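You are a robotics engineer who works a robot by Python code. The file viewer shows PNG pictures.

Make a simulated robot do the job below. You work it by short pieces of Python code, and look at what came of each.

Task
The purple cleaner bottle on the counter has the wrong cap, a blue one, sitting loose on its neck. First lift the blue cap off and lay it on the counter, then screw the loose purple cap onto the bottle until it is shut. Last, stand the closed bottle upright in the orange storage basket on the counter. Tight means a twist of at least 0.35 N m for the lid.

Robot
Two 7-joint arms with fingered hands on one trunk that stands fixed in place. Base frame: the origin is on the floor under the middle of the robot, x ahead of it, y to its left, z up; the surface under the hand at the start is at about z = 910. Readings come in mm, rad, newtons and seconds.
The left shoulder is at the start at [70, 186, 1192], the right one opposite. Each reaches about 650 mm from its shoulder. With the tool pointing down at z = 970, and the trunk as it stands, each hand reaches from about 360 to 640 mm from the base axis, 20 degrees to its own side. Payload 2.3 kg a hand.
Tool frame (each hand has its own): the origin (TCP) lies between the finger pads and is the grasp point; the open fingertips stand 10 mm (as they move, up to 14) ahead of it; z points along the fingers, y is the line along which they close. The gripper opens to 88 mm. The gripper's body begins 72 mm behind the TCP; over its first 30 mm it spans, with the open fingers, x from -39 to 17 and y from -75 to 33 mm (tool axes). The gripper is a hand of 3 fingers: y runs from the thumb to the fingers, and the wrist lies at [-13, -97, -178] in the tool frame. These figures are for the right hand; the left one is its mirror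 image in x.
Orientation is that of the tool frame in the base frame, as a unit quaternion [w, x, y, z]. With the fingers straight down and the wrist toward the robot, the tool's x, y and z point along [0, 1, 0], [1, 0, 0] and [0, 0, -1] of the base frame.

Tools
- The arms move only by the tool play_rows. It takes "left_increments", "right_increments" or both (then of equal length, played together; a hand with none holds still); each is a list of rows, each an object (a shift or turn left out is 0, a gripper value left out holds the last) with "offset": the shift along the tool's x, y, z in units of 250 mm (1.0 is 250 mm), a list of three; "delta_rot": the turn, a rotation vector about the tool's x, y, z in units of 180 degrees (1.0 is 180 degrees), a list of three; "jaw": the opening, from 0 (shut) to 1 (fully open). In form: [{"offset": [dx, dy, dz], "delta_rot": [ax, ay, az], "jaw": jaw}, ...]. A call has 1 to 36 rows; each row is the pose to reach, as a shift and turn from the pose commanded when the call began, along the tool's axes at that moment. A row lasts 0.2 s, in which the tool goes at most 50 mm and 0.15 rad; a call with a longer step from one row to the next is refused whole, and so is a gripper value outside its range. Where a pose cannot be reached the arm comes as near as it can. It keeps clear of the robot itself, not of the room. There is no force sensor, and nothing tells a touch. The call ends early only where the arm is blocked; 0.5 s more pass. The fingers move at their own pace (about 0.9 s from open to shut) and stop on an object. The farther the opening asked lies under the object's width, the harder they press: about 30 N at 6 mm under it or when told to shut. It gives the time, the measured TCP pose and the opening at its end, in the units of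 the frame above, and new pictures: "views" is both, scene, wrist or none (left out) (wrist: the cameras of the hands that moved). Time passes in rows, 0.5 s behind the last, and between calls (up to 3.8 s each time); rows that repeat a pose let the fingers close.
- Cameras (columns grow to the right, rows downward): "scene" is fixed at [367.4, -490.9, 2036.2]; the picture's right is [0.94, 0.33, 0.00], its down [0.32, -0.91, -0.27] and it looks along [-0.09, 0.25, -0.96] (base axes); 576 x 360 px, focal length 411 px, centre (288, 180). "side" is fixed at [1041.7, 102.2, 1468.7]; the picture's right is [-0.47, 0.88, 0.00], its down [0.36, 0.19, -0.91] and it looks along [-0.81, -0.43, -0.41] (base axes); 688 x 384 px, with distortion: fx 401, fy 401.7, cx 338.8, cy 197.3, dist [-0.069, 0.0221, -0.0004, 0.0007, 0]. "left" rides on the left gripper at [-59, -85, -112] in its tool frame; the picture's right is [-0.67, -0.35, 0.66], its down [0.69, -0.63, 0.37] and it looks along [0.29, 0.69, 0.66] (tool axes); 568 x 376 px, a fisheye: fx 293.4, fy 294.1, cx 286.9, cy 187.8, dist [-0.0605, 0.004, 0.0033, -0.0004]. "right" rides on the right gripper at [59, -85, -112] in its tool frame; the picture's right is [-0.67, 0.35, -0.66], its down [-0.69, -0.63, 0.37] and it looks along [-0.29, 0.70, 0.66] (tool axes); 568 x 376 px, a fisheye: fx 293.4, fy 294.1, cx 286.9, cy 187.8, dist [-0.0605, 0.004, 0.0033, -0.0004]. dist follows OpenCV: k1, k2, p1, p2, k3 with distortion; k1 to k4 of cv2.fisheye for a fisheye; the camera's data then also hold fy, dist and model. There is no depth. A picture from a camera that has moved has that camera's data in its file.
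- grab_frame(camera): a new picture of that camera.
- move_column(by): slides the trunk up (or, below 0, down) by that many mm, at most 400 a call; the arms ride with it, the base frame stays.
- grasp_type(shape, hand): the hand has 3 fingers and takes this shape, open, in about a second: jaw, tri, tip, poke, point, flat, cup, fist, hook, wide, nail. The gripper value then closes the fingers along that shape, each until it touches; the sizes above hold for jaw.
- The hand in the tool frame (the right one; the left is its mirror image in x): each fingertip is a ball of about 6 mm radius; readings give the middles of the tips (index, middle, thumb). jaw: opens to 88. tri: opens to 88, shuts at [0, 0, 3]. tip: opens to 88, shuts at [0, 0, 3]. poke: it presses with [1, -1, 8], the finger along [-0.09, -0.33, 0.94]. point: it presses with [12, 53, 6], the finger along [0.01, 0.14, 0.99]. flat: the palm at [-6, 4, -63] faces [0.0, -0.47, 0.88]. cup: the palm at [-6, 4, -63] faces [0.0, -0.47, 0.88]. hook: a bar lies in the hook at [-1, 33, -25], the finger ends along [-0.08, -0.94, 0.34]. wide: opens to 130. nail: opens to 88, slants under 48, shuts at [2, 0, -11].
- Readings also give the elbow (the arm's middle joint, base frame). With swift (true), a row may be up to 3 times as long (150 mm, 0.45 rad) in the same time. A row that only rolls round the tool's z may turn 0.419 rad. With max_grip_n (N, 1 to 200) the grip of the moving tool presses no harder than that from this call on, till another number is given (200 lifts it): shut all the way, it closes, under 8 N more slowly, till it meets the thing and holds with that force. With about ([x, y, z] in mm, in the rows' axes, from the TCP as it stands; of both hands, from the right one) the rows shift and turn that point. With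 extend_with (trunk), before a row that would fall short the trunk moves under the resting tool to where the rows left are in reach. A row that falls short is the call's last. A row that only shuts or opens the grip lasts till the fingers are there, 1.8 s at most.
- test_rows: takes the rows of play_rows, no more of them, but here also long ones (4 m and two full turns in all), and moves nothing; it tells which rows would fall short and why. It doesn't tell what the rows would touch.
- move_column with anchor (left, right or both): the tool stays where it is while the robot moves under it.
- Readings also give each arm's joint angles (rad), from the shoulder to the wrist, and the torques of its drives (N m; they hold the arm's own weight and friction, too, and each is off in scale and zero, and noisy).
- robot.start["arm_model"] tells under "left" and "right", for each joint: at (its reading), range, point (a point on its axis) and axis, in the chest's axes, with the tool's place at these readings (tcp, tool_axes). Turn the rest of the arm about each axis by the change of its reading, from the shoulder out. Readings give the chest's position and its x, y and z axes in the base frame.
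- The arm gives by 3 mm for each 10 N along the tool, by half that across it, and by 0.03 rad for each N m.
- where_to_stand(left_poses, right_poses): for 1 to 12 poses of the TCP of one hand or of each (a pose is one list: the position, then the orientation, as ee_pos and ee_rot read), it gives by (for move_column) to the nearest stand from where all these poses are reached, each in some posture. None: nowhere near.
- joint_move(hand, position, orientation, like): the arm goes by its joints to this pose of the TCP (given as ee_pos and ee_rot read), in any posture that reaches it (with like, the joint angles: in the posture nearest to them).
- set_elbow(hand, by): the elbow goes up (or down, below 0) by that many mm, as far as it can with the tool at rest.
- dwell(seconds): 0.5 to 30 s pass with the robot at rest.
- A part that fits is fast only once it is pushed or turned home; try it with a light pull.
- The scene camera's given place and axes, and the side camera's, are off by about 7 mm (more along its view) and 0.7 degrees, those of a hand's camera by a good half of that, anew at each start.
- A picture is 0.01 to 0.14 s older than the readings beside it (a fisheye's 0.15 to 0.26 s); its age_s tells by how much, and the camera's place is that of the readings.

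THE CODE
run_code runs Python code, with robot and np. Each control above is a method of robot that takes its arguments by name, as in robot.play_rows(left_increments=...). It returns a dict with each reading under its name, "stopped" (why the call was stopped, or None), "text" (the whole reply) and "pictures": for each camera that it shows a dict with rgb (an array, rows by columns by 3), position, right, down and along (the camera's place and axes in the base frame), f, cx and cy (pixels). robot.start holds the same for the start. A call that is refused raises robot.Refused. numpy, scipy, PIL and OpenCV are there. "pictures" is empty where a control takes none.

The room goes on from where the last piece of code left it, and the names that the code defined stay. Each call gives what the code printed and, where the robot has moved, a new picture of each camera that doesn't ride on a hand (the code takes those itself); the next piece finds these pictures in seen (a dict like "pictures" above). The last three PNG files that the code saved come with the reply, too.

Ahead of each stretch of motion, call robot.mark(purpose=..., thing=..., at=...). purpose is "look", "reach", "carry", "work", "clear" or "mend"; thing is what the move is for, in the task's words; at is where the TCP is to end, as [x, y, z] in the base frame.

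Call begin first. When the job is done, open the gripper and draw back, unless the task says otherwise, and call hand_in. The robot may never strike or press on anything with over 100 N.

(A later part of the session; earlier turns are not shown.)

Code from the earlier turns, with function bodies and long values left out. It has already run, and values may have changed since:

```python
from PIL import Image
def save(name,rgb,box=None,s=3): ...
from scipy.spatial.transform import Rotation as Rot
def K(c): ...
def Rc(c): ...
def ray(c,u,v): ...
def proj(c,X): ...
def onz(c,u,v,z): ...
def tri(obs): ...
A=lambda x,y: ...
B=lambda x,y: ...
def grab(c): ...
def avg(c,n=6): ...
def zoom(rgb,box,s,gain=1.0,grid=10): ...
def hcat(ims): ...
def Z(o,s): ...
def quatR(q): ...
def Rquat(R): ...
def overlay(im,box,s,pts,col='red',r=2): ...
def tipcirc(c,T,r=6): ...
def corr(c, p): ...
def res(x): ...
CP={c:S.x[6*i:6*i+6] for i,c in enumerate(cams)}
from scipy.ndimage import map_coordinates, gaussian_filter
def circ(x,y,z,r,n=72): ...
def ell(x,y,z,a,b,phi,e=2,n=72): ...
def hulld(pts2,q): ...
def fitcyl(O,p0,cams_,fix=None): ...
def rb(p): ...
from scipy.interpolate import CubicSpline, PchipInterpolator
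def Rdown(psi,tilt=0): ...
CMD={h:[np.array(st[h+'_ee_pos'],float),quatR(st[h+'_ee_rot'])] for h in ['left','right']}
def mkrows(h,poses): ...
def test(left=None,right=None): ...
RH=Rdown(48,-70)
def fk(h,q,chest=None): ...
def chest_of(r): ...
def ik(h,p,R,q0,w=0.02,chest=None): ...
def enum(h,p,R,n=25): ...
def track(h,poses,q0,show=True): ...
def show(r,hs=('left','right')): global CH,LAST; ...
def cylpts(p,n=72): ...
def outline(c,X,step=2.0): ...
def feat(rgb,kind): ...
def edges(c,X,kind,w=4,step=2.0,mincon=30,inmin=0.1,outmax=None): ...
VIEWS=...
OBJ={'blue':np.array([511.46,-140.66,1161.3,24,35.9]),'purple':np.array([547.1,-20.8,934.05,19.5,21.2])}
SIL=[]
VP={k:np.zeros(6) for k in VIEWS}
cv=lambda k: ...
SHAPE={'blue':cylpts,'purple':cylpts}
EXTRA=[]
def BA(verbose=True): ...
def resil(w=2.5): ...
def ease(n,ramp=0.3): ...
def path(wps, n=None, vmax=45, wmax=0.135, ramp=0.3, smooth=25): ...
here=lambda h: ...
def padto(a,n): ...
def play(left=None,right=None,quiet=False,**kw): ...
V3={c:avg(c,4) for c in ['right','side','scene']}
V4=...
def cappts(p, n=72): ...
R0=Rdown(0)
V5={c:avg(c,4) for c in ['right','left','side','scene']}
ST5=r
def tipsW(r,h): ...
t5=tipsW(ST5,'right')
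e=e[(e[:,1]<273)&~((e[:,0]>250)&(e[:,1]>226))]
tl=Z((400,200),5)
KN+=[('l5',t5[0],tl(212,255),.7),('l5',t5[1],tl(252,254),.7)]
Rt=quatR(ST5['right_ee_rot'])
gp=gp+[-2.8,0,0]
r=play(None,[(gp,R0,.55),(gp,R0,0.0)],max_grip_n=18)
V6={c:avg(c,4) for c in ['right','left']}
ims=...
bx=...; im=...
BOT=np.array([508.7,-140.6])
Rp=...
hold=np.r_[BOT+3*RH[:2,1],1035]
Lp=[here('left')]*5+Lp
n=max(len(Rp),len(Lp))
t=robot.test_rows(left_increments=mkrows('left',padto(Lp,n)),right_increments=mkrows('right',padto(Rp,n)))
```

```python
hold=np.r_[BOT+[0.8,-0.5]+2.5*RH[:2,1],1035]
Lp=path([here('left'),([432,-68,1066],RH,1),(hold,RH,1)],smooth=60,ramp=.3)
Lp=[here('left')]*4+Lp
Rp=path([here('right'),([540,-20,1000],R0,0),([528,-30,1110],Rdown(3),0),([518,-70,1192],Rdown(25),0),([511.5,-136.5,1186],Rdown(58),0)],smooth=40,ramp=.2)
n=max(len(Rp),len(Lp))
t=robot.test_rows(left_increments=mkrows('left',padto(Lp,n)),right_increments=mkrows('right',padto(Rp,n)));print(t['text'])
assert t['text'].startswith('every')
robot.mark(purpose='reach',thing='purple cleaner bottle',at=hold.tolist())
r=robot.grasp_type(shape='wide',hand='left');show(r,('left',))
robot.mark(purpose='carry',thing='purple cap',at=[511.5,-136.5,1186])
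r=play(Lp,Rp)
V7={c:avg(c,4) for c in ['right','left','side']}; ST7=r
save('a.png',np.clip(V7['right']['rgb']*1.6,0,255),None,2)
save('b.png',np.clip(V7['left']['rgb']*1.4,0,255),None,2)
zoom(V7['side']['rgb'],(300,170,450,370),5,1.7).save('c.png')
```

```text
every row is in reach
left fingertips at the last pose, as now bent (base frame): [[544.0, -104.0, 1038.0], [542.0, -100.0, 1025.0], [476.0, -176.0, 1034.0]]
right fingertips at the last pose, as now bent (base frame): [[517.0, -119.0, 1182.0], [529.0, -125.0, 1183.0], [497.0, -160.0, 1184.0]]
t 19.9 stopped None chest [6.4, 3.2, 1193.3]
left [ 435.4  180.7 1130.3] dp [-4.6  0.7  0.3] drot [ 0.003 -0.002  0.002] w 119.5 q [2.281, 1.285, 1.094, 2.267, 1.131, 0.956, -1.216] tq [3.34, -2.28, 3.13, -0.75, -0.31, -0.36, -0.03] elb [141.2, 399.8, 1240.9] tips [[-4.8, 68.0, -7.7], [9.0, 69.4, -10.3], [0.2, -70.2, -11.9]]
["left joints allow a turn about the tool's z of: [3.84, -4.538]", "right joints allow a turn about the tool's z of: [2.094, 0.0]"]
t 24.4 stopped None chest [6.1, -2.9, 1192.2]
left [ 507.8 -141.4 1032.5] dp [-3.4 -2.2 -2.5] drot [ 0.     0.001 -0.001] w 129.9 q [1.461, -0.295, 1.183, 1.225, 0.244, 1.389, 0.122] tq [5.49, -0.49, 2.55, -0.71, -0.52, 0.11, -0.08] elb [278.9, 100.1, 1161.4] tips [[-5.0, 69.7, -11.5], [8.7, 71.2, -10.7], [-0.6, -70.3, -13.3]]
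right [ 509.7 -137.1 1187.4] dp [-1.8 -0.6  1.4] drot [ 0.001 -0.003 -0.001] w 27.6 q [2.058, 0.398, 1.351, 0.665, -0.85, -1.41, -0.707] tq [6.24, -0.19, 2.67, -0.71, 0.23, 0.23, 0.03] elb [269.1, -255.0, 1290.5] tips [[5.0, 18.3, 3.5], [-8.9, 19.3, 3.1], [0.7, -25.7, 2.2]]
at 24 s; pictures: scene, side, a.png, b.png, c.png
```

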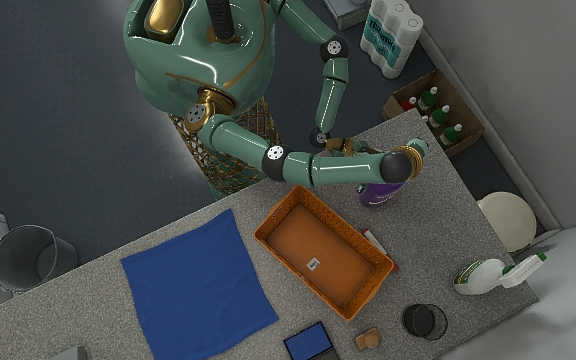

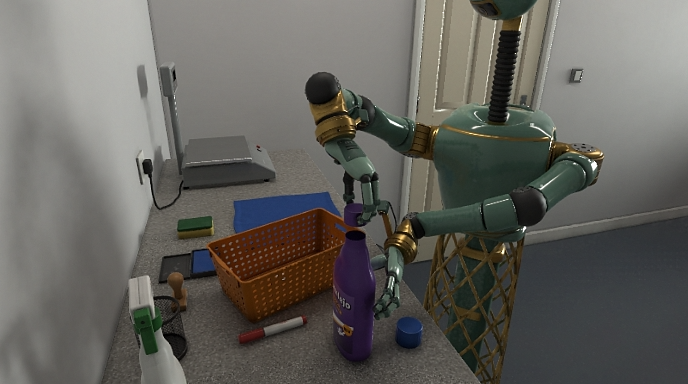

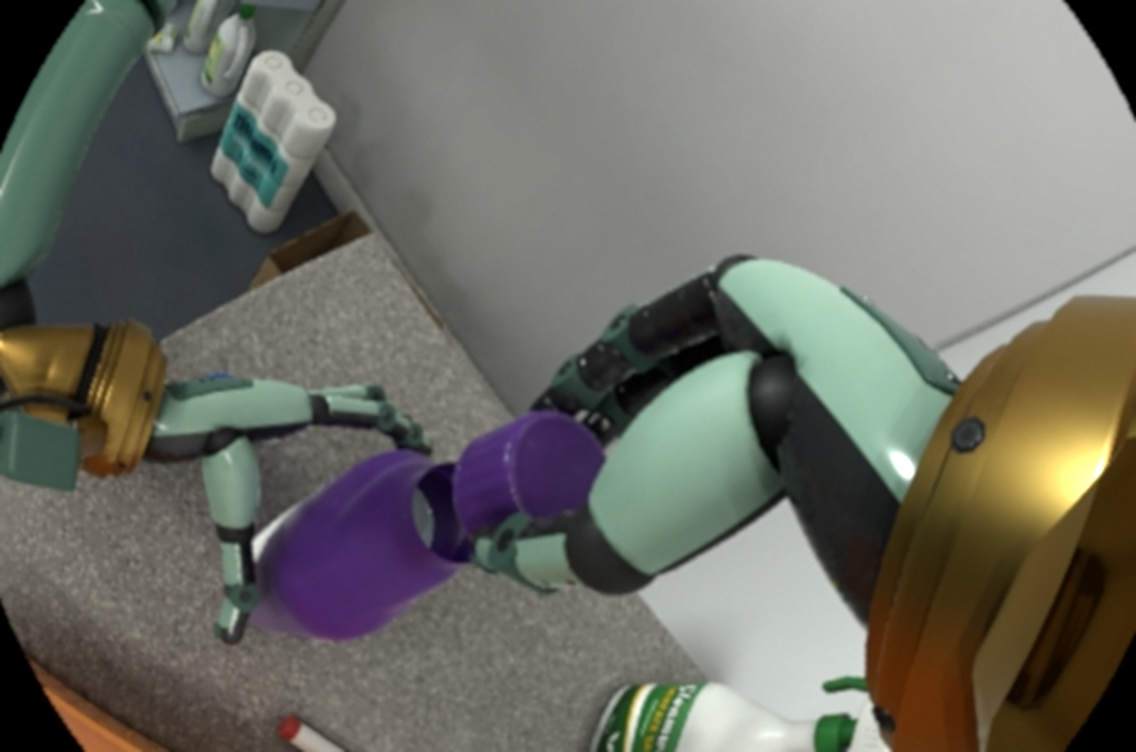

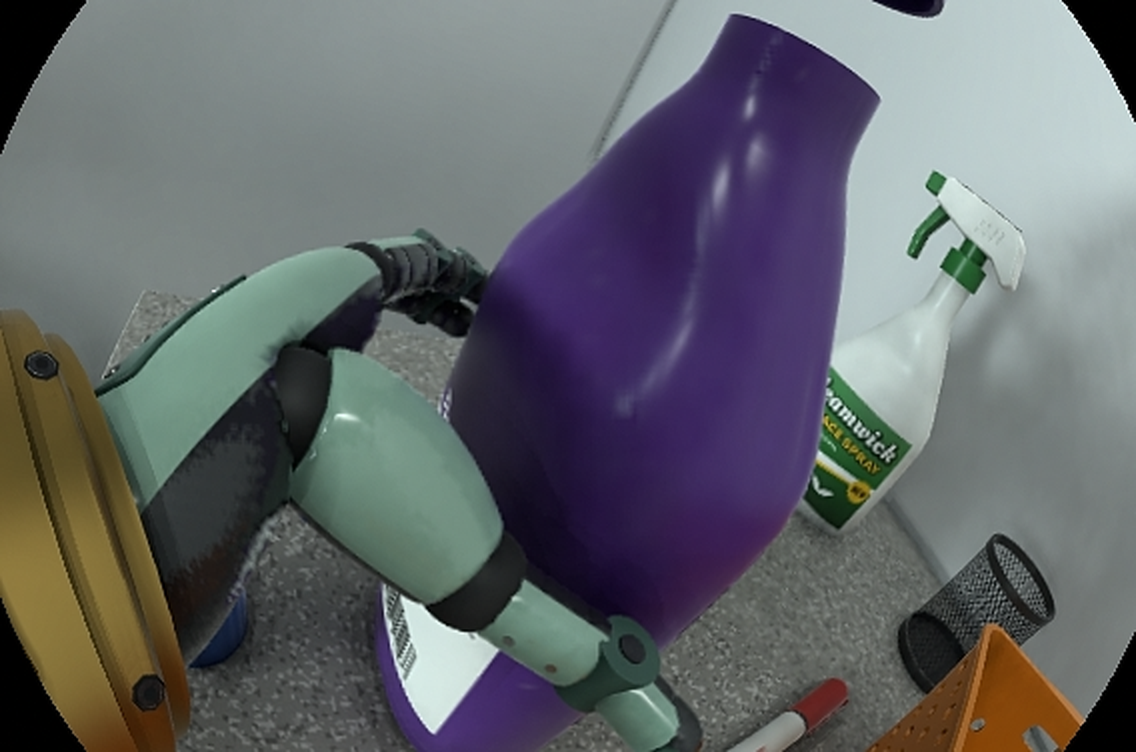

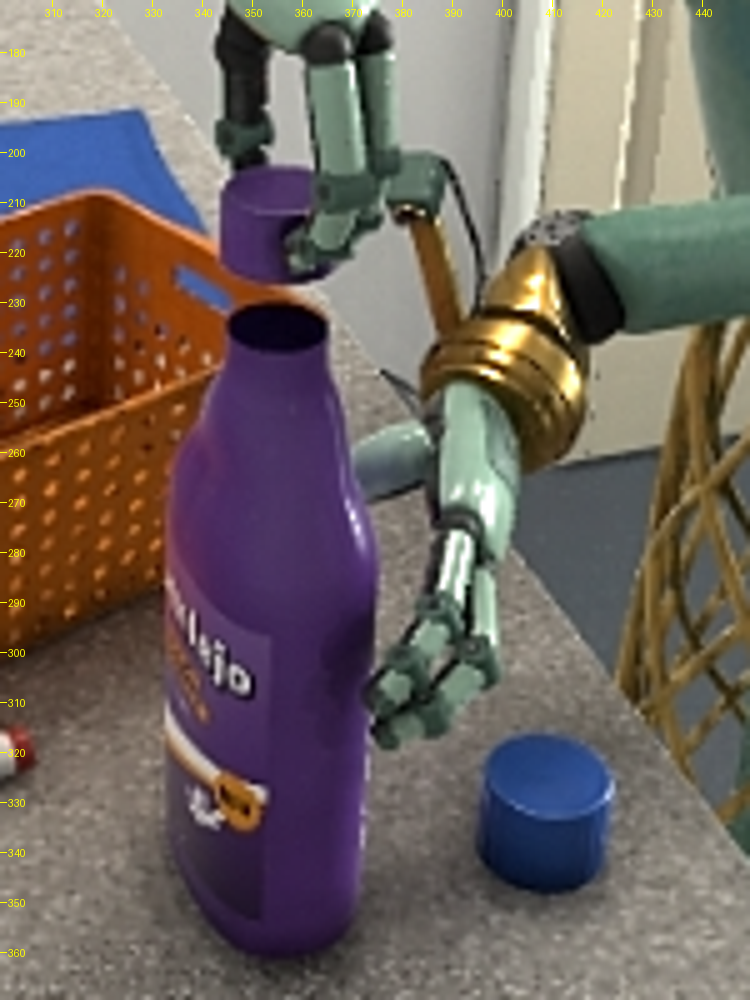

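```python
VIEWS['r7']=('right',V7['right']);VIEWS['l7']=('left',V7['left']);VIEWS['r3']=('right',V3['right'])
def rad_edges(rgb,p,N,w=4,chan=None,mincon=8):
    a=np.asarray(rgb,float);t=np.arange(-w,w+.01,.25);out=[]
    for pi,ni in zip(p,N):
        xy=pi+np.outer(t,ni)
        col=np.stack([map_coordinates(a[...,i],[xy[:,1],xy[:,0]],order=3,mode='nearest') for i in range(3)],1)
        from scipy.ndimage import gaussian_filter1d
        g=np.linalg.norm(gaussian_filter1d(col,2,axis=0,order=1),axis=1)*4
        k=g[3:-3].argmax()+3
        if g[k]<mincon:continue
        d=(g[k-1]-g[k+1])/(2*(g[k-1]-2*g[k]+g[k+1])+1e-9)
        out.append(pi+(t[k]+np.clip(d,-1,1)*.25)*ni)
    return np.array(out).reshape(-1,2)
NK=np.array([510.3,-141.3,1144,16.4])
ims=[]
for k,bx,s in [('r7',(195,190,315,295),8)]:
    im=zoom(VIEWS[k][1]['rgb'],bx,s,2.3);overlay(im,bx,s,proj(cv(k),circ(*NK,36)),'lime',1);overlay(im,bx,s,tipcirc(cv(k),tipsW(ST7,'right')),'yellow',0);ims.append(im)
hcat(ims).save('a.png')
bx=(330,0,480,110);im=zoom(VIEWS['l7'][1]['rgb'],bx,8,1.5);overlay(im,bx,8,proj(cv('l7'),np.r_[circ(*NK,36),circ(NK[0],NK[1],NK[2]-10,NK[3],36)]),'lime',1);im.save('b.png')
bx=(335,190,385,250);im=zoom(V7['side']['rgb'],bx,16,2,5);sv=corr(V7['side'],CP['side']);overlay(im,bx,16,proj(sv,circ(*NK,36)),'lime',1);overlay(im,bx,16,tipcirc(sv,tipsW(ST7,'right')),'yellow',1);im.save('c.png')
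```

```text
at 24 s; pictures: a.png, b.png, c.png
```

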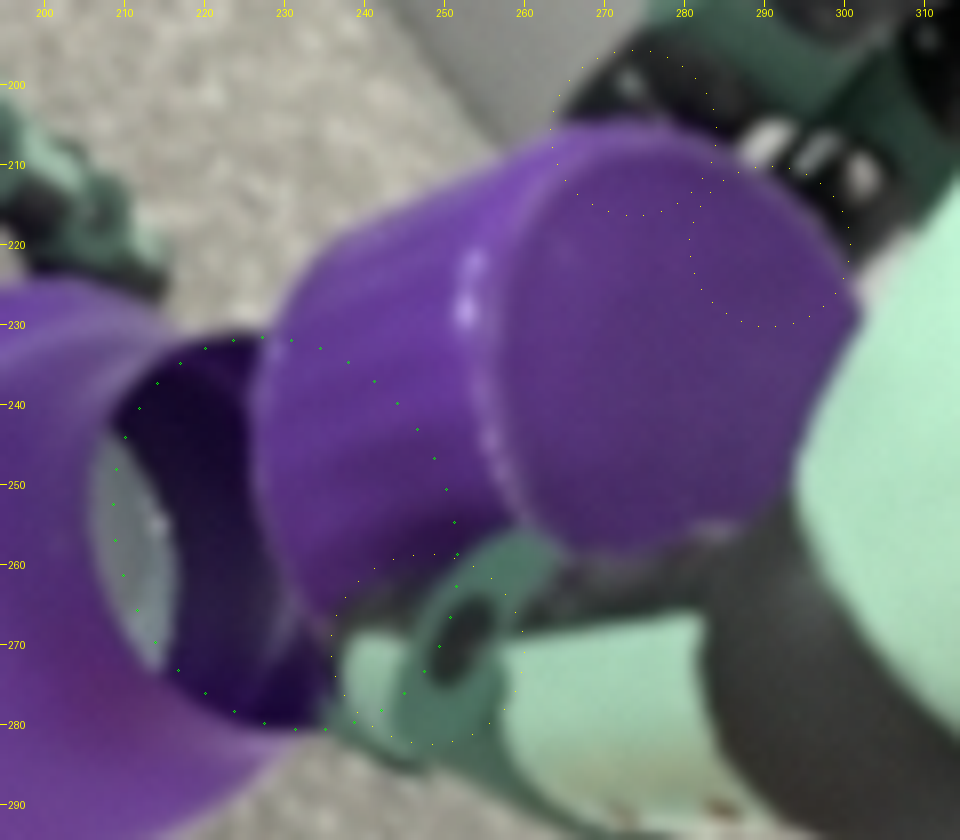

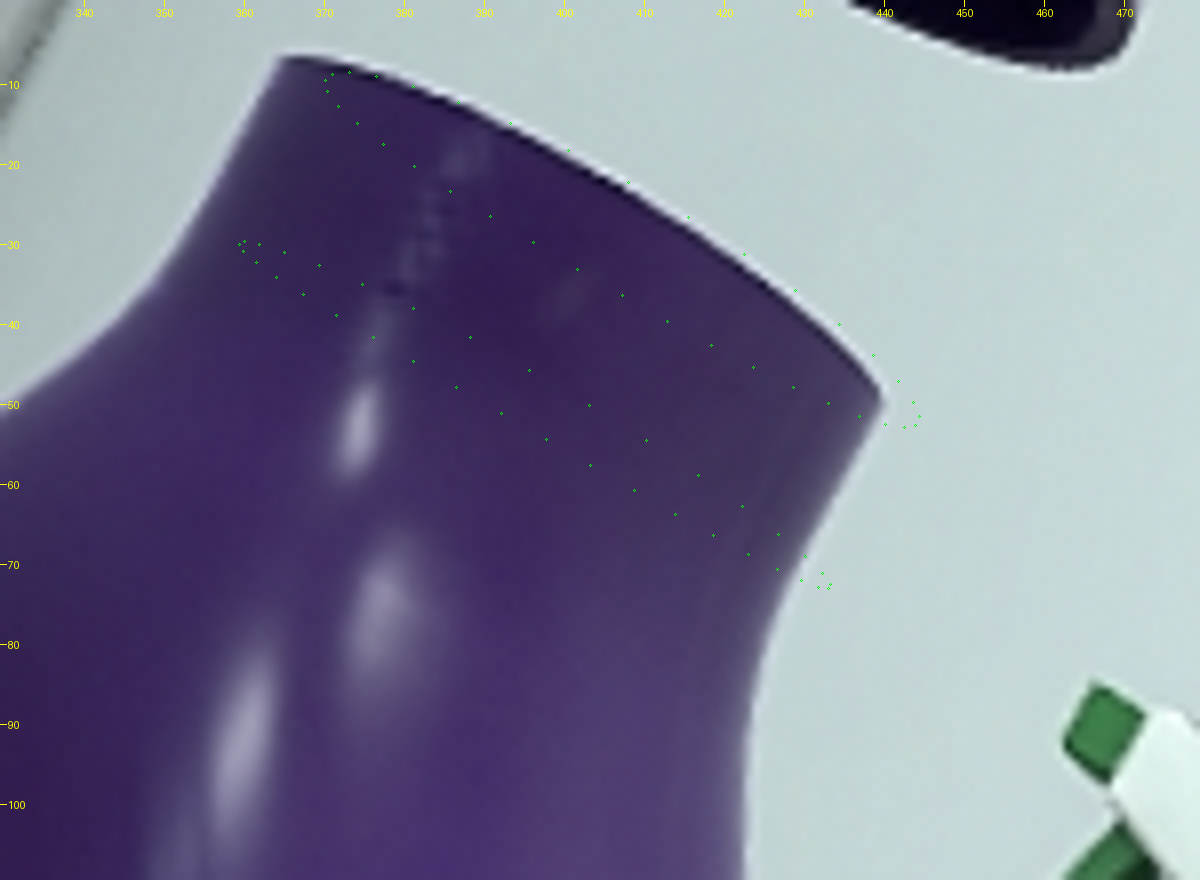

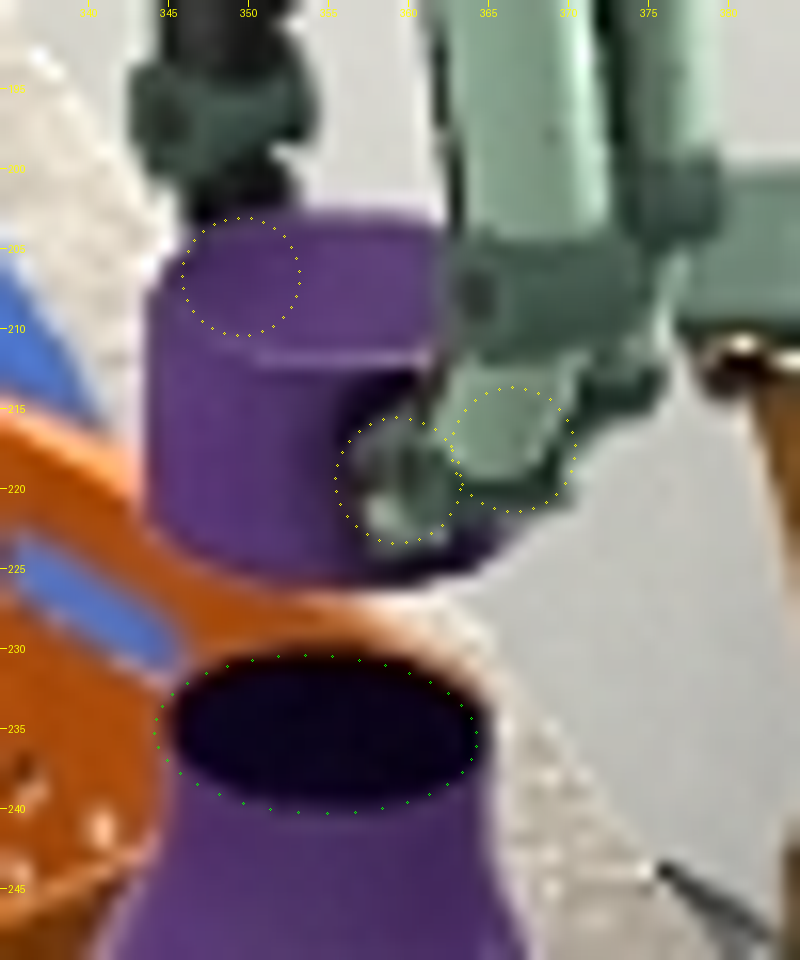

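```python
VIEWS['d7']=('side',V7['side'])
OBJ['neck']=np.array([509,-140,1144,16.5]);SHAPE['neck']=lambda p:circ(*p[:4],120)
def heldpts(p,n=90):
    s=OBJ['purple'];X=cappts([0,0,s[4]/2,s[3],s[4],s[5]],n)
    return X@Rot.from_rotvec([p[3]/100,p[4]/100,0]).as_matrix().T+p[:3]
SHAPE['held']=heldpts
Rt=quatR(ST7['right_ee_rot']);OBJ['held']=np.r_[np.array(ST7['right_ee_pos'])+Rt@[-1.5,-3.5,3.7],0,0]
def snap(k,pts,X,w=2.5):
    # snap hand-picked outline points to the nearest edge along the outline normal
    p,N=outline(cv(k),X,1.0);pts=np.array(pts,float);i=np.argmin(np.linalg.norm(pts[:,None]-p[None],axis=2),1)
    return rad_edges(VIEWS[k][1]['rgb'],pts,N[i],w,mincon=1)
def dens(pts,n):
    pts=np.array(pts,float);s=np.r_[0,np.cumsum(np.linalg.norm(np.diff(pts,axis=0),axis=1))]
    return CubicSpline(s,pts)(np.linspace(0,s[-1],n))
a8=Z((195,190),8);b8=Z((330,0),8);c16=Z((335,190),16);r3z=Z((195-992/8,220),8)
NEW=[('r7','neck',snap('r7',dens([a8(*p) for p in [(245,331),(190,342),(135,385),(100,440),(90,505),(112,590),(160,675),(215,715),(280,731)]],20),SHAPE['neck'](OBJ['neck']))),
('l7','neck',np.r_[snap('l7',dens([b8(*p) for p in [(300,56),(400,80),(520,130),(650,200),(780,290),(860,362)]],14),SHAPE['neck'](OBJ['neck'])),[b8(279,60),b8(884,405)]*3]),
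('d7','neck',snap('d7',dens([c16(*p) for p in [(168,725),(200,675),(300,645),(400,652),(470,690),(493,740),(450,785),(340,810),(230,785),(178,748)]],20),SHAPE['neck'](OBJ['neck']),2)),
('r3','neck',snap('r3',dens([r3z(*p) for p in [(1205,95),(1150,118),(1105,180),(1094,255),(1115,340),(1170,420),(1250,468)]],14),SHAPE['neck'](OBJ['neck']))),
('r7','held',snap('r7',np.r_[dens([a8(*p) for p in [(305,615),(265,520),(252,430),(275,325),(330,245)]],12),dens([a8(*p) for p in [(370,222),(440,187),(510,153)]],6),dens([a8(*p) for p in [(575,123),(650,119),(730,150),(800,215),(855,295)]],10)],heldpts(OBJ['held']))),
('d7','held',snap('d7',[c16(*p) for p in [(143,330),(142,400),(142,480),(160,540),(220,575),(300,592),(380,592),(460,575),(500,550),(165,262),(320,208),(370,208),(420,215)]],heldpts(OBJ['held']),2)),
('l7','held',snap('l7',[b8(*p) for p in [(880,17),(940,42),(1000,62),(1060,71),(1110,62),(1133,28)]],heldpts(OBJ['held']),2))]
SIL+=NEW
t7=tipsW(ST7,'right');KN+=[('d7',t7[1],c16(403,487),.8)]
BA()
for k,o,e in SIL[-7:]:
    d=hulld(proj(cv(k),SHAPE[o](OBJ[o])),e);print(k,o,len(e),d.mean().round(2),d.std().round(2))
print({k:VP[k] for k in['r3','r7','l7']})
print('held in tool',Rt.T@(OBJ['held'][:3]-ST7['right_ee_pos']))
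Rl=quatR(ST7['left_ee_rot']);print('bottle axis in left tool',Rl.T@(np.r_[OBJ['neck'][:2],ST7['left_ee_pos'][2]]-ST7['left_ee_pos']))
ims=[]
for k,bx,s in [('r7',(195,190,315,295),7),('d7',(335,195,375,245),14)]:
    im=zoom(VIEWS[k][1]['rgb'],bx,s,2.3);overlay(im,bx,s,proj(cv(k),circ(*OBJ['neck'],36)),'lime',1);overlay(im,bx,s,proj(cv(k),heldpts(OBJ['held'],40)),'red',1);ims.append(im)
hcat(ims).save('a.png')
```

```text
c scene [ 3.817 -2.123  8.826  0.009 -0.002  0.01 ] +- [2.512 2.604 2.353 0.003 0.002 0.003]
c side [ 3.995 -0.537 12.196  0.002  0.003 -0.016] +- [1.86  1.784 1.362 0.002 0.003 0.002]
c left [ 2.153  2.45   5.338 -0.006  0.009  0.007] +- [0.631 0.625 0.747 0.002 0.002 0.002]
c right [ 4.228  2.594 -6.14  -0.003  0.     0.003] +- [0.511 0.548 0.748 0.002 0.002 0.002]
p stick [ 398.107 -379.799  913.032] +- [1.102 0.923 2.055]
p pen1 [ 507.959 -252.702  920.41 ] +- [1.107 0.992 1.459]
p cloth [ 356.027 -540.479  915.02 ] +- [1.776 2.206 3.448]
o blue [ 508.841 -141.056 1160.181   23.637   35.731] +- [0.477 0.377 0.455 0.115 0.706]
o purple [543.623 -21.311 934.073  19.311  23.304  18.654] +- [0.648 0.45  0.679 0.155 0.378 0.147]
o neck [ 509.407 -140.418 1144.821   16.734] +- [0.538 0.415 0.445 0.119]
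o held [ 511.175 -140.711 1183.017    0.794    2.148] +- [0.509 0.42  0.446 1.367 1.463]
cost 153.36821156098534
r7 neck 20 -0.07 0.42
l7 neck 20 0.02 0.09
d7 neck 20 0.09 0.18
r3 neck 14 0.03 0.22
r7 held 28 0.28 0.75
d7 held 13 0.05 0.21
l7 held 6 0.22 0.11
{'r3': array([-3.094,  0.152, -0.13 , -0.   , -0.001,  0.   ]), 'r7': array([ 0.251, -0.258,  1.833,  0.001,  0.   ,  0.   ]), 'l7': array([ 0.484, -0.048, -0.465,  0.   ,  0.001, -0.   ])}
held in tool [-3.16  -2.289  4.382]
bottle axis in left tool [-0.184  1.806  0.502]
at 24 s; pictures: a.png
```

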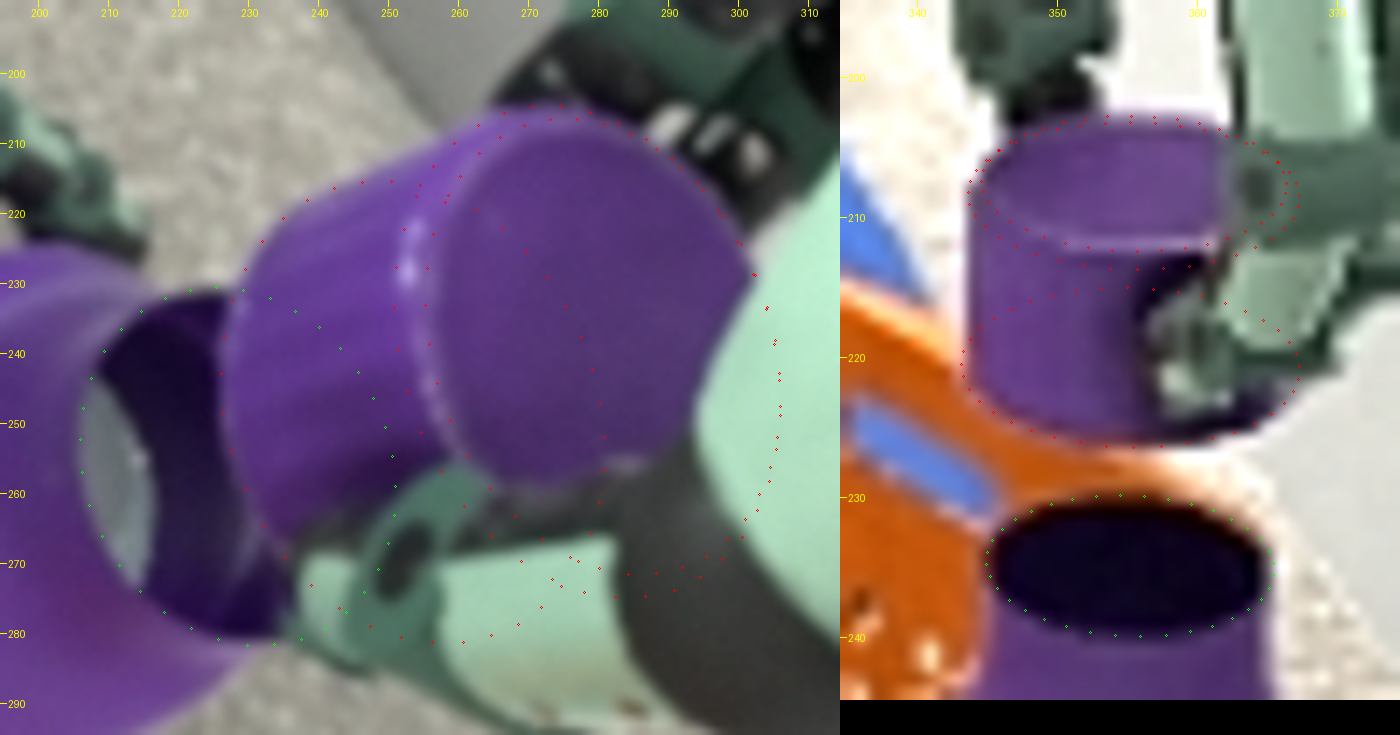

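```python
g=robot.grab_frame(camera='right');print(g['text']);print(g.keys())
V8={c:avg(c,4) for c in ['right','left','side']}
for c in V8:
    print(c,V8[c]['position'],V7[c]['position'],V8[c]['age_s'],V7[c]['age_s'])
    d=np.abs(V8[c]['rgb']-V7[c]['rgb']).mean();print(d)
hcat([Image.fromarray(np.clip(128+3*(V8[c]['rgb']-V7[c]['rgb']),0,255).astype(np.uint8)) for c in ['right','left']]).save('a.png')
```

```text
taken
dict_keys(['stopped', 'text', 'taken', 'pictures'])
right [ 415.4 -177.8 1298. ] [ 415.4 -177.8 1298. ] 0.255 0.255
3.214668942288483
left [ 388.5 -147.9 1128.6] [ 388.5 -147.9 1128.6] 0.207 0.207
0.526234813580062
side [1041.7  102.2 1468.7] [1041.7  102.2 1468.7] 0.047 0.047
0.45742427224644705
at 24 s; pictures: a.png
```

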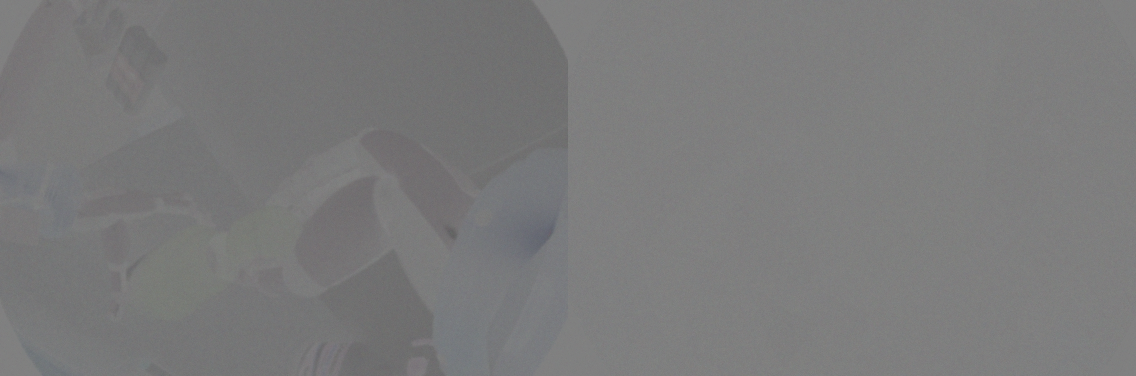

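```python
SIL=[s for s in SIL if s[0]!='r3'];VIEWS.pop('r3');VP.pop('r3')
hold=CMD['left'][0]+3.0*RH[:,1]
robot.mark(purpose='reach',thing='purple cleaner bottle',at=hold.tolist())
r=play([(hold,RH,.86),(hold,RH,0.0)],None,max_grip_n=25);show(r,('right',))
V8={c:avg(c,4) for c in ['right','left','side']}; ST8=r
hcat([Image.fromarray(np.clip(128+1.5*(V8[c]['rgb']-V7[c]['rgb']),0,255).astype(np.uint8)) for c in ['right','side']]).save('a.png')
save('b.png',np.clip(V8['left']['rgb']*1.4,0,255),None,2)
save('c.png',np.clip(V8['right']['rgb']*1.6,0,255),(0,130,330,376),4)
```

```text
["left joints allow a turn about the tool's z of: [3.84, -4.712]"]
t 26.9 stopped None chest [5.7, -3.0, 1193.6]
left [ 511.8 -139.4 1034.1] dp [-1.4 -2.4 -0.9] drot [ 0.003  0.    -0.002] w 87.0 q [1.463, -0.284, 1.18, 1.229, 0.243, 1.382, 0.122] tq [5.75, 0.8, 2.64, -0.58, -0.54, 0.29, 0.05] elb [282.8, 100.8, 1162.7] tips [[-4.9, 45.3, 2.8], [9.0, 44.1, 4.3], [-0.4, -58.3, -1.7]]
t 26.9 stopped None chest [5.7, -3.0, 1193.6]
right [ 510.2 -137.2 1185.7] dp [-1.3 -0.7 -0.3] drot [ 0.001 -0.003 -0.001] w 27.7 q [2.053, 0.389, 1.351, 0.649, -0.848, -1.415, -0.714] tq [5.67, -1.13, 2.68, -1.25, 0.18, 0.22, 0.04] elb [266.6, -253.3, 1291.1] tips [[5.0, 18.3, 3.5], [-8.9, 19.3, 3.1], [-0.1, -26.4, 1.9]]
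at 27 s; pictures: scene, side, a.png, b.png, c.png
```

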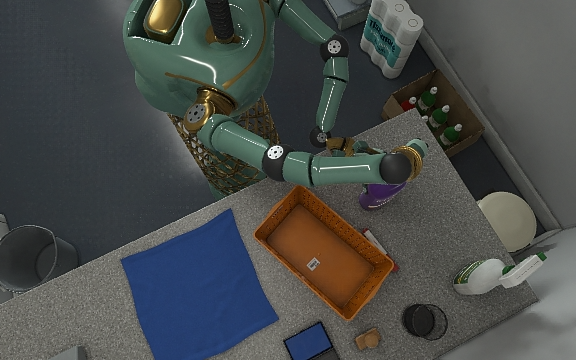

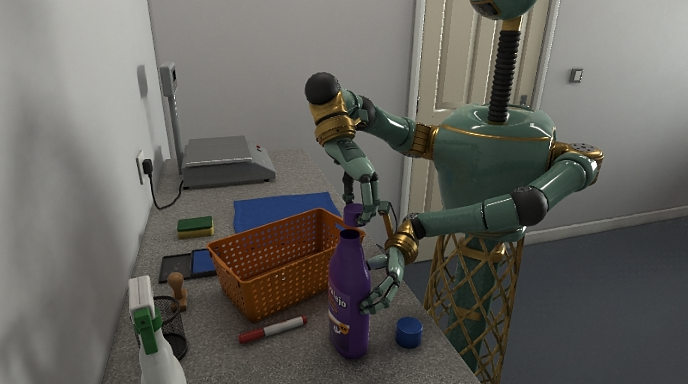

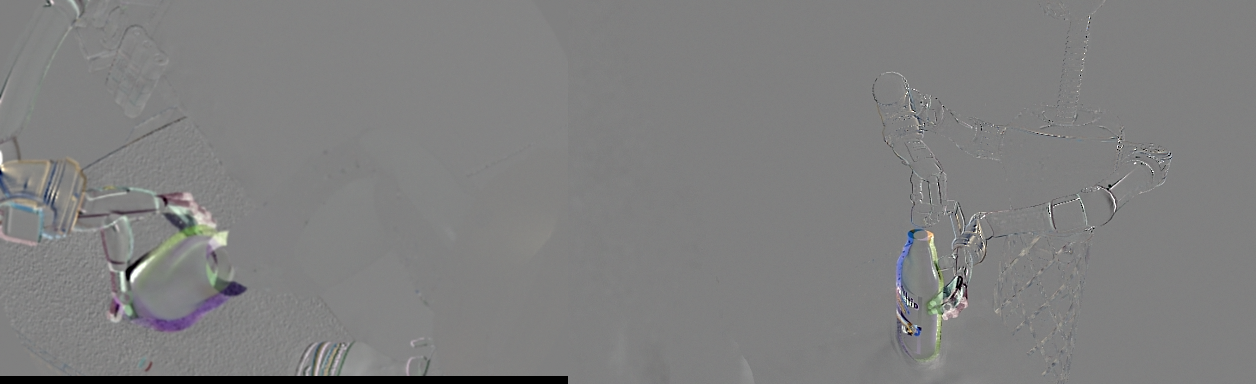

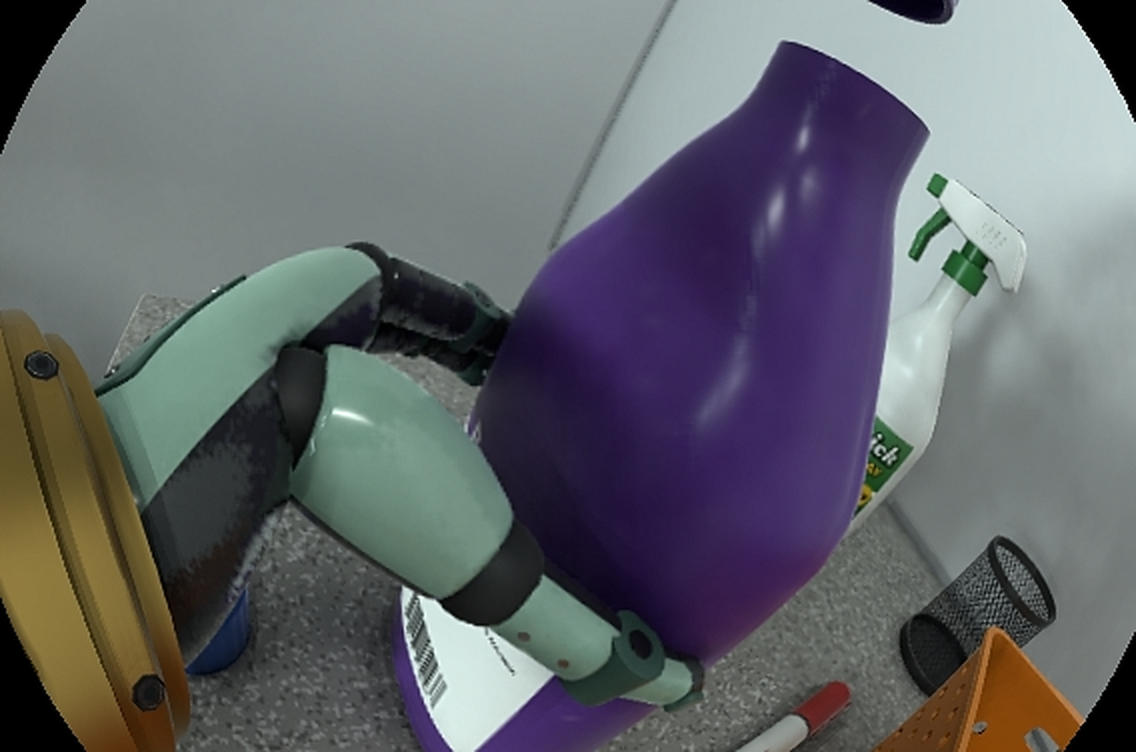

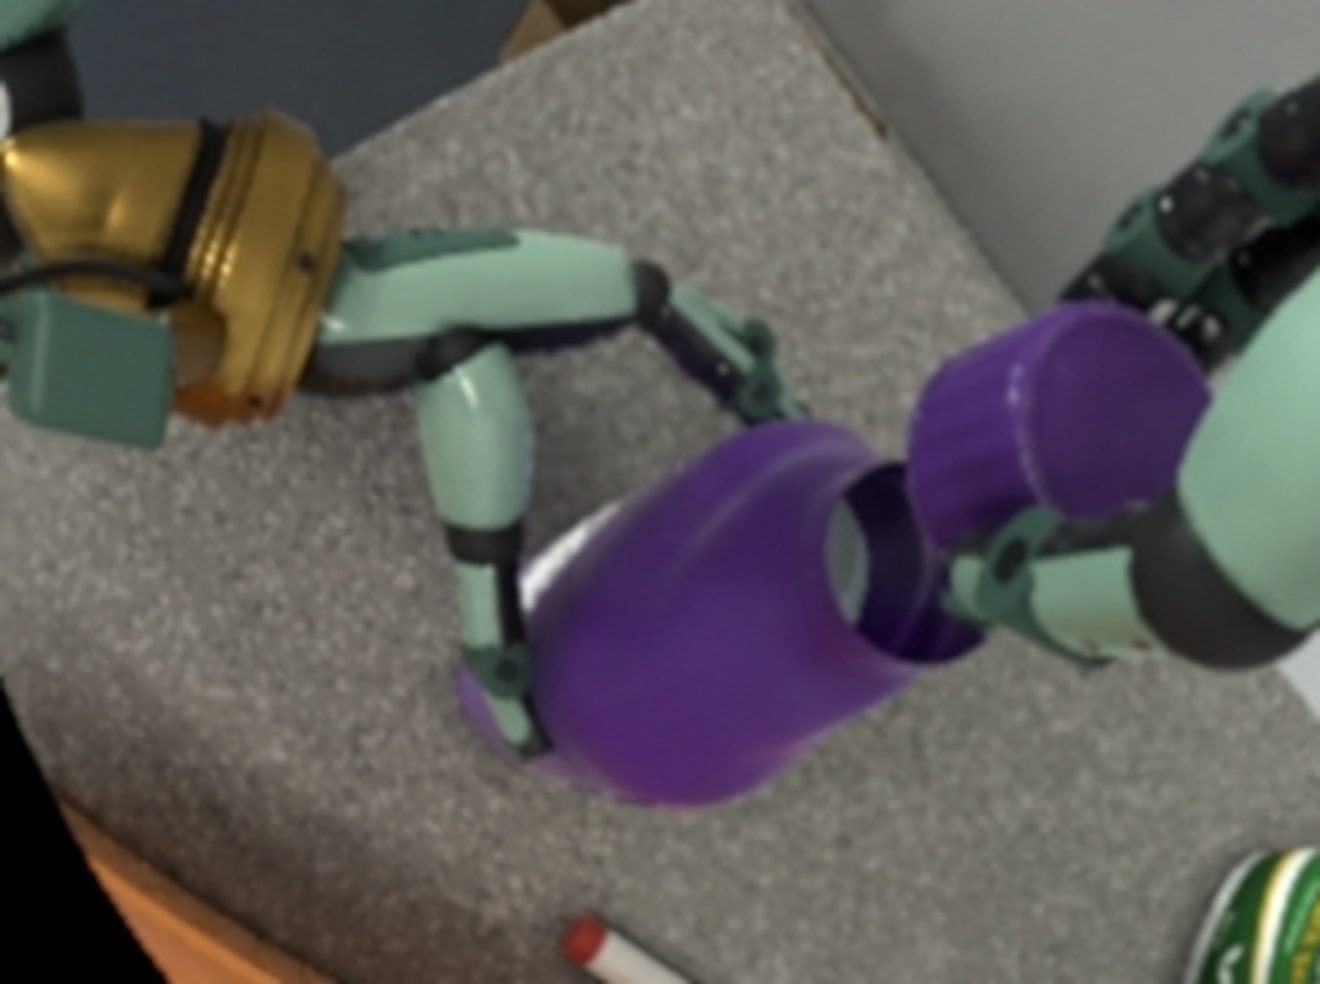

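```python
VIEWS['r8']=('right',V8['right']);VIEWS['l8']=('left',V8['left']);VIEWS['d8']=('side',V8['side'])
bx=(315,195,410,370)
hcat([zoom(V7['side']['rgb'],bx,6,2),zoom(V8['side']['rgb'],bx,6,2)]).save('a.png')
bx=(350,0,490,110);zoom(V8['left']['rgb'],bx,8,1.5).save('b.png')
bx=(195,190,315,300);zoom(V8['right']['rgb'],bx,8,2.3).save('c.png')
```

```text
at 27 s; pictures: a.png, b.png, c.png
```

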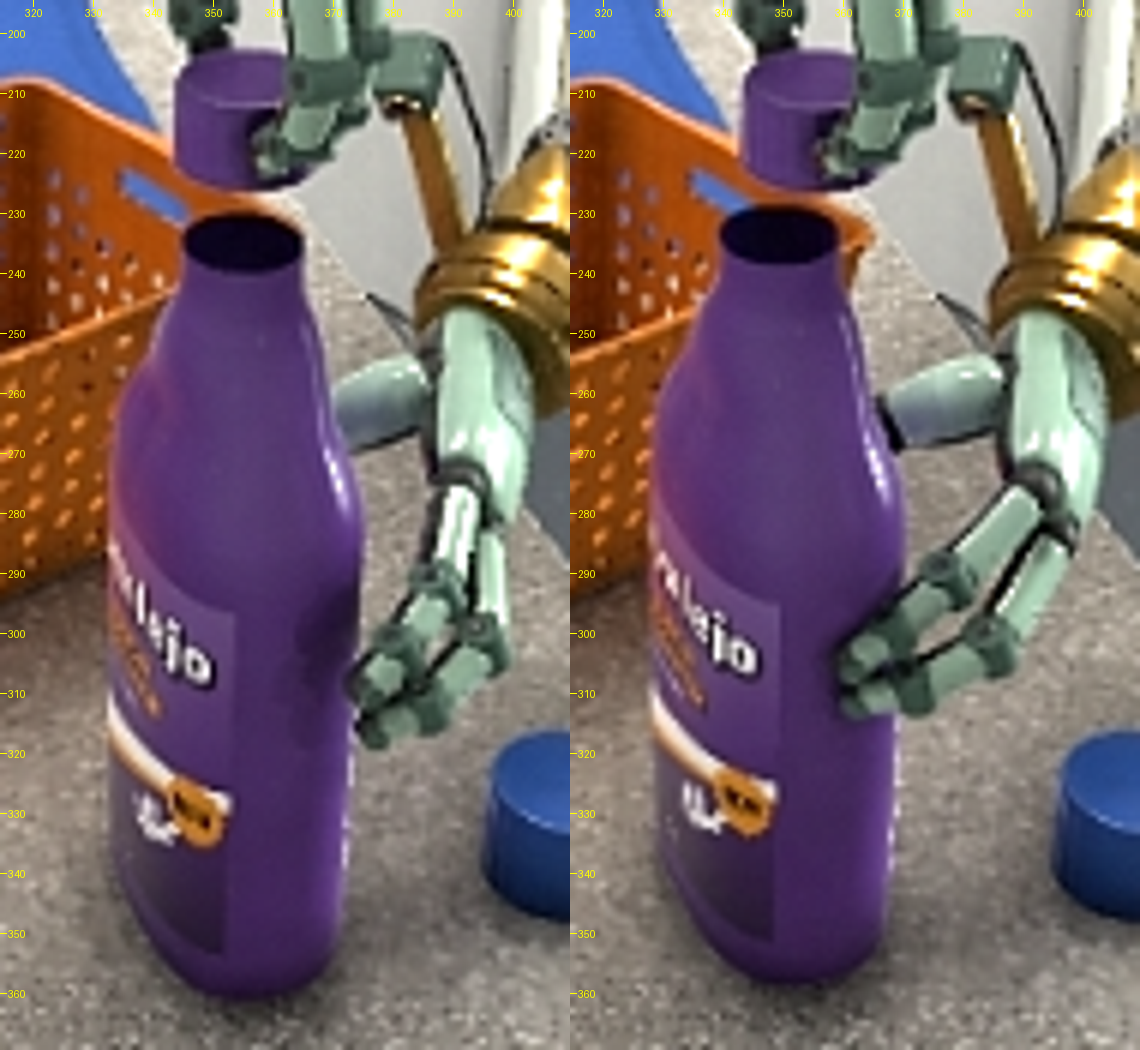

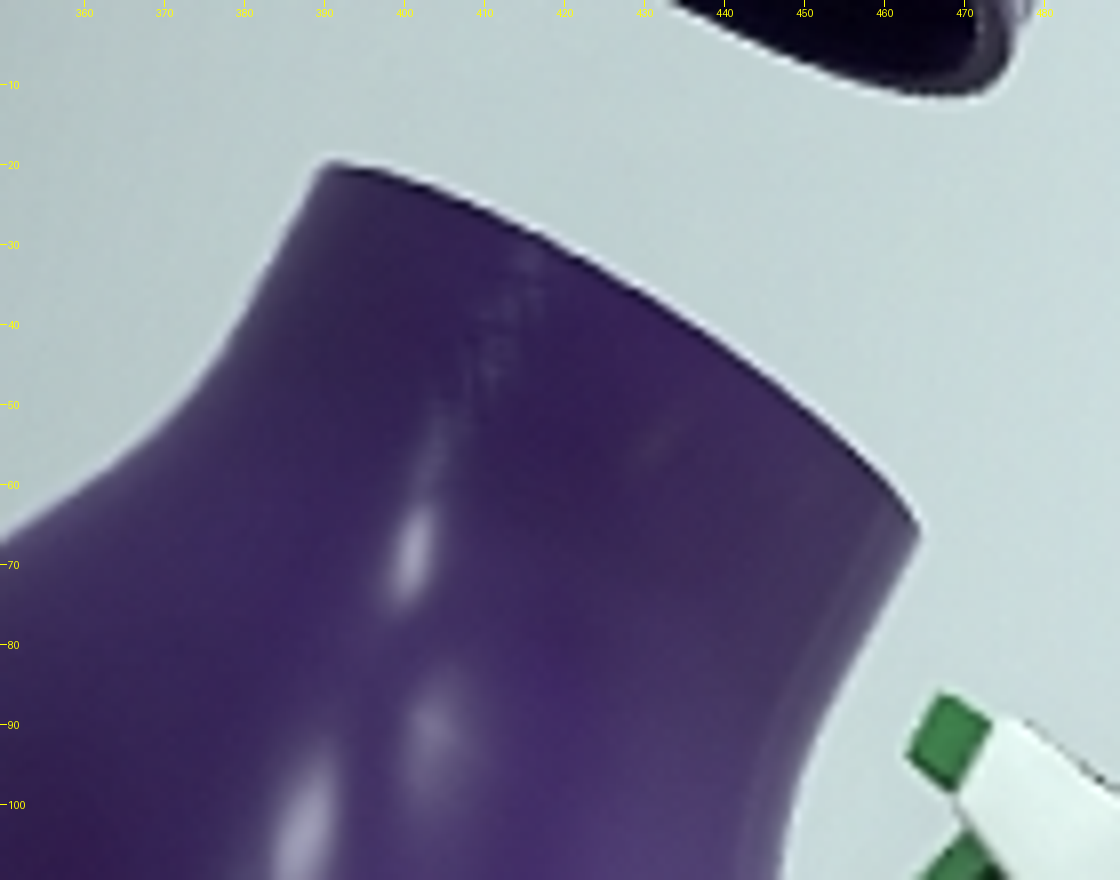

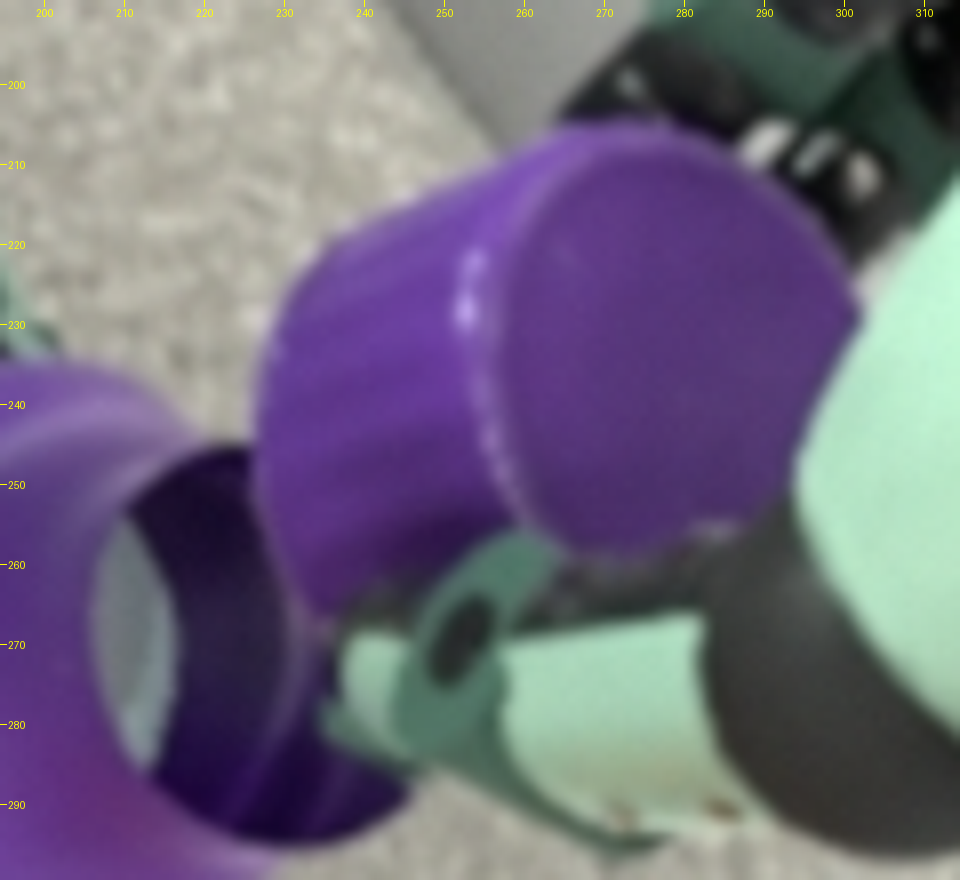

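```python
b8=Z((350,0),8);d6=Z((315-570/6,195),6)
OBJ['neck8']=np.array([511,-150,1144.8]);OBJ['held8']=OBJ['held'].copy()
SHAPE['neck8']=lambda p:circ(*p[:3],16.7,120);SHAPE['held8']=heldpts
N8=SHAPE['neck8'](OBJ['neck8']);H8=heldpts(OBJ['held8'])
ell8=[d6(779+59*np.cos(t),235+30*np.sin(t)) for t in np.linspace(0,2*np.pi,20,endpoint=False)]
NEW=[('r8','neck8',snap('r8',dens([a8(*p) for p in [(238,444),(180,460),(125,510),(95,590),(95,660),(125,740),(185,805),(280,846),(360,832),(405,798)]],24),N8)),
('l8','neck8',np.r_[snap('l8',dens([b8(*p) for p in [(345,162),(440,190),(560,245),(700,328),(820,420),(895,490)]],14),N8),[b8(323,165),b8(921,532)]*3]),
('d8','neck8',snap('d8',ell8,N8,2)),
('r8','held8',snap('r8',[s for s in SIL if s[:2]==('r7','held')][0][2],H8,2)),
('d8','held8',snap('d8',[s for s in SIL if s[:2]==('d7','held')][0][2],H8,2)),
('l8','held8',snap('l8',[b8(*p) for p in [(700,17),(770,50),(850,80),(930,96),(985,90),(1010,55),(1008,15)]],H8,2))]
SIL+=NEW
EXTRA.append(lambda D:(D['o','held8'][3:]-D['o','held'][3:])/0.1)
BA()
for k,o,e in SIL[-12:]:
    d=hulld(proj(cv(k),SHAPE[o](OBJ[o])),e);print(k,o,len(e),d.mean().round(2),d.std().round(2))
print({k:VP[k] for k in['r7','l7','r8','l8']})
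Rt=quatR(ST8['right_ee_rot']);print('held in tool',Rt.T@(OBJ['held8'][:3]-ST8['right_ee_pos']))
ims=[]
for k,bx,s in [('r8',(195,190,315,300),7),('d8',(335,195,375,245),14)]:
    im=zoom(VIEWS[k][1]['rgb'],bx,s,2.3);overlay(im,bx,s,proj(cv(k),SHAPE['neck8'](OBJ['neck8']))[::3],'lime',1);overlay(im,bx,s,proj(cv(k),heldpts(OBJ['held8'],40)),'red',1);ims.append(im)
hcat(ims).save('a.png')
k,bx,s='l8',(350,0,490,110),8
im=zoom(VIEWS[k][1]['rgb'],bx,s,1.5);overlay(im,bx,s,proj(cv(k),SHAPE['neck8'](OBJ['neck8']))[::3],'lime',1);overlay(im,bx,s,proj(cv(k),heldpts(OBJ['held8'],60)),'red',1);im.save('b.png')
```

```text
c scene [ 4.341 -2.058  9.753  0.009 -0.002  0.01 ] +- [2.519 2.591 2.351 0.003 0.002 0.003]
c side [ 3.906 -0.253 12.989  0.002  0.004 -0.016] +- [1.834 1.739 1.31  0.002 0.003 0.002]
c left [ 2.115  2.248  5.076 -0.006  0.009  0.006] +- [0.535 0.571 0.662 0.002 0.002 0.002]
c right [ 4.539  2.738 -5.271 -0.002 -0.001  0.003] +- [0.499 0.521 0.642 0.002 0.002 0.002]
p stick [ 398.136 -379.485  913.821] +- [1.094 0.93  2.038]
p pen1 [ 507.948 -252.486  920.796] +- [1.092 0.996 1.455]
p cloth [ 356.137 -539.957  915.951] +- [1.762 2.205 3.421]
o blue [ 508.877 -141.023 1160.277   23.581   35.747] +- [0.449 0.375 0.454 0.112 0.704]
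o purple [543.501 -21.371 934.298  19.262  23.122  18.631] +- [0.615 0.446 0.671 0.154 0.375 0.146]
o neck [ 509.027 -140.315 1144.729   16.654] +- [0.651 0.427 0.456 0.129]
o held [ 510.93  -140.614 1182.854    1.062    2.163] +- [0.576 0.421 0.461 0.985 1.083]
o neck8 [ 509.558 -150.297 1144.819] +- [0.602 0.411 0.456]
o held8 [ 511.371 -141.453 1182.444    1.061    2.161] +- [0.585 0.425 0.463 0.985 1.083]
cost 177.19460812024582
r7 neck 20 -0.08 0.4
l7 neck 20 0.04 0.08
d7 neck 20 0.12 0.2
r7 held 28 0.34 0.76
d7 held 13 0.11 0.2
l7 held 6 0.25 0.12
r8 neck8 24 -0.22 0.52
l8 neck8 20 0.05 0.11
d8 neck8 20 0.04 0.26
r8 held8 28 0.4 0.67
d8 held8 13 0.09 0.26
l8 held8 7 0.21 0.46
{'r7': array([-0.116, -0.313,  1.216,  0.001, -0.   ,  0.   ]), 'l7': array([ 0.432,  0.139, -0.202,  0.   ,  0.001, -0.   ]), 'r8': array([-0.168,  0.287,  0.469, -0.   , -0.   ,  0.   ]), 'l8': array([ 0.048, -0.462, -0.398,  0.001,  0.001, -0.001])}
held in tool [-3.244 -2.992  3.253]
at 27 s; pictures: a.png, b.png
```

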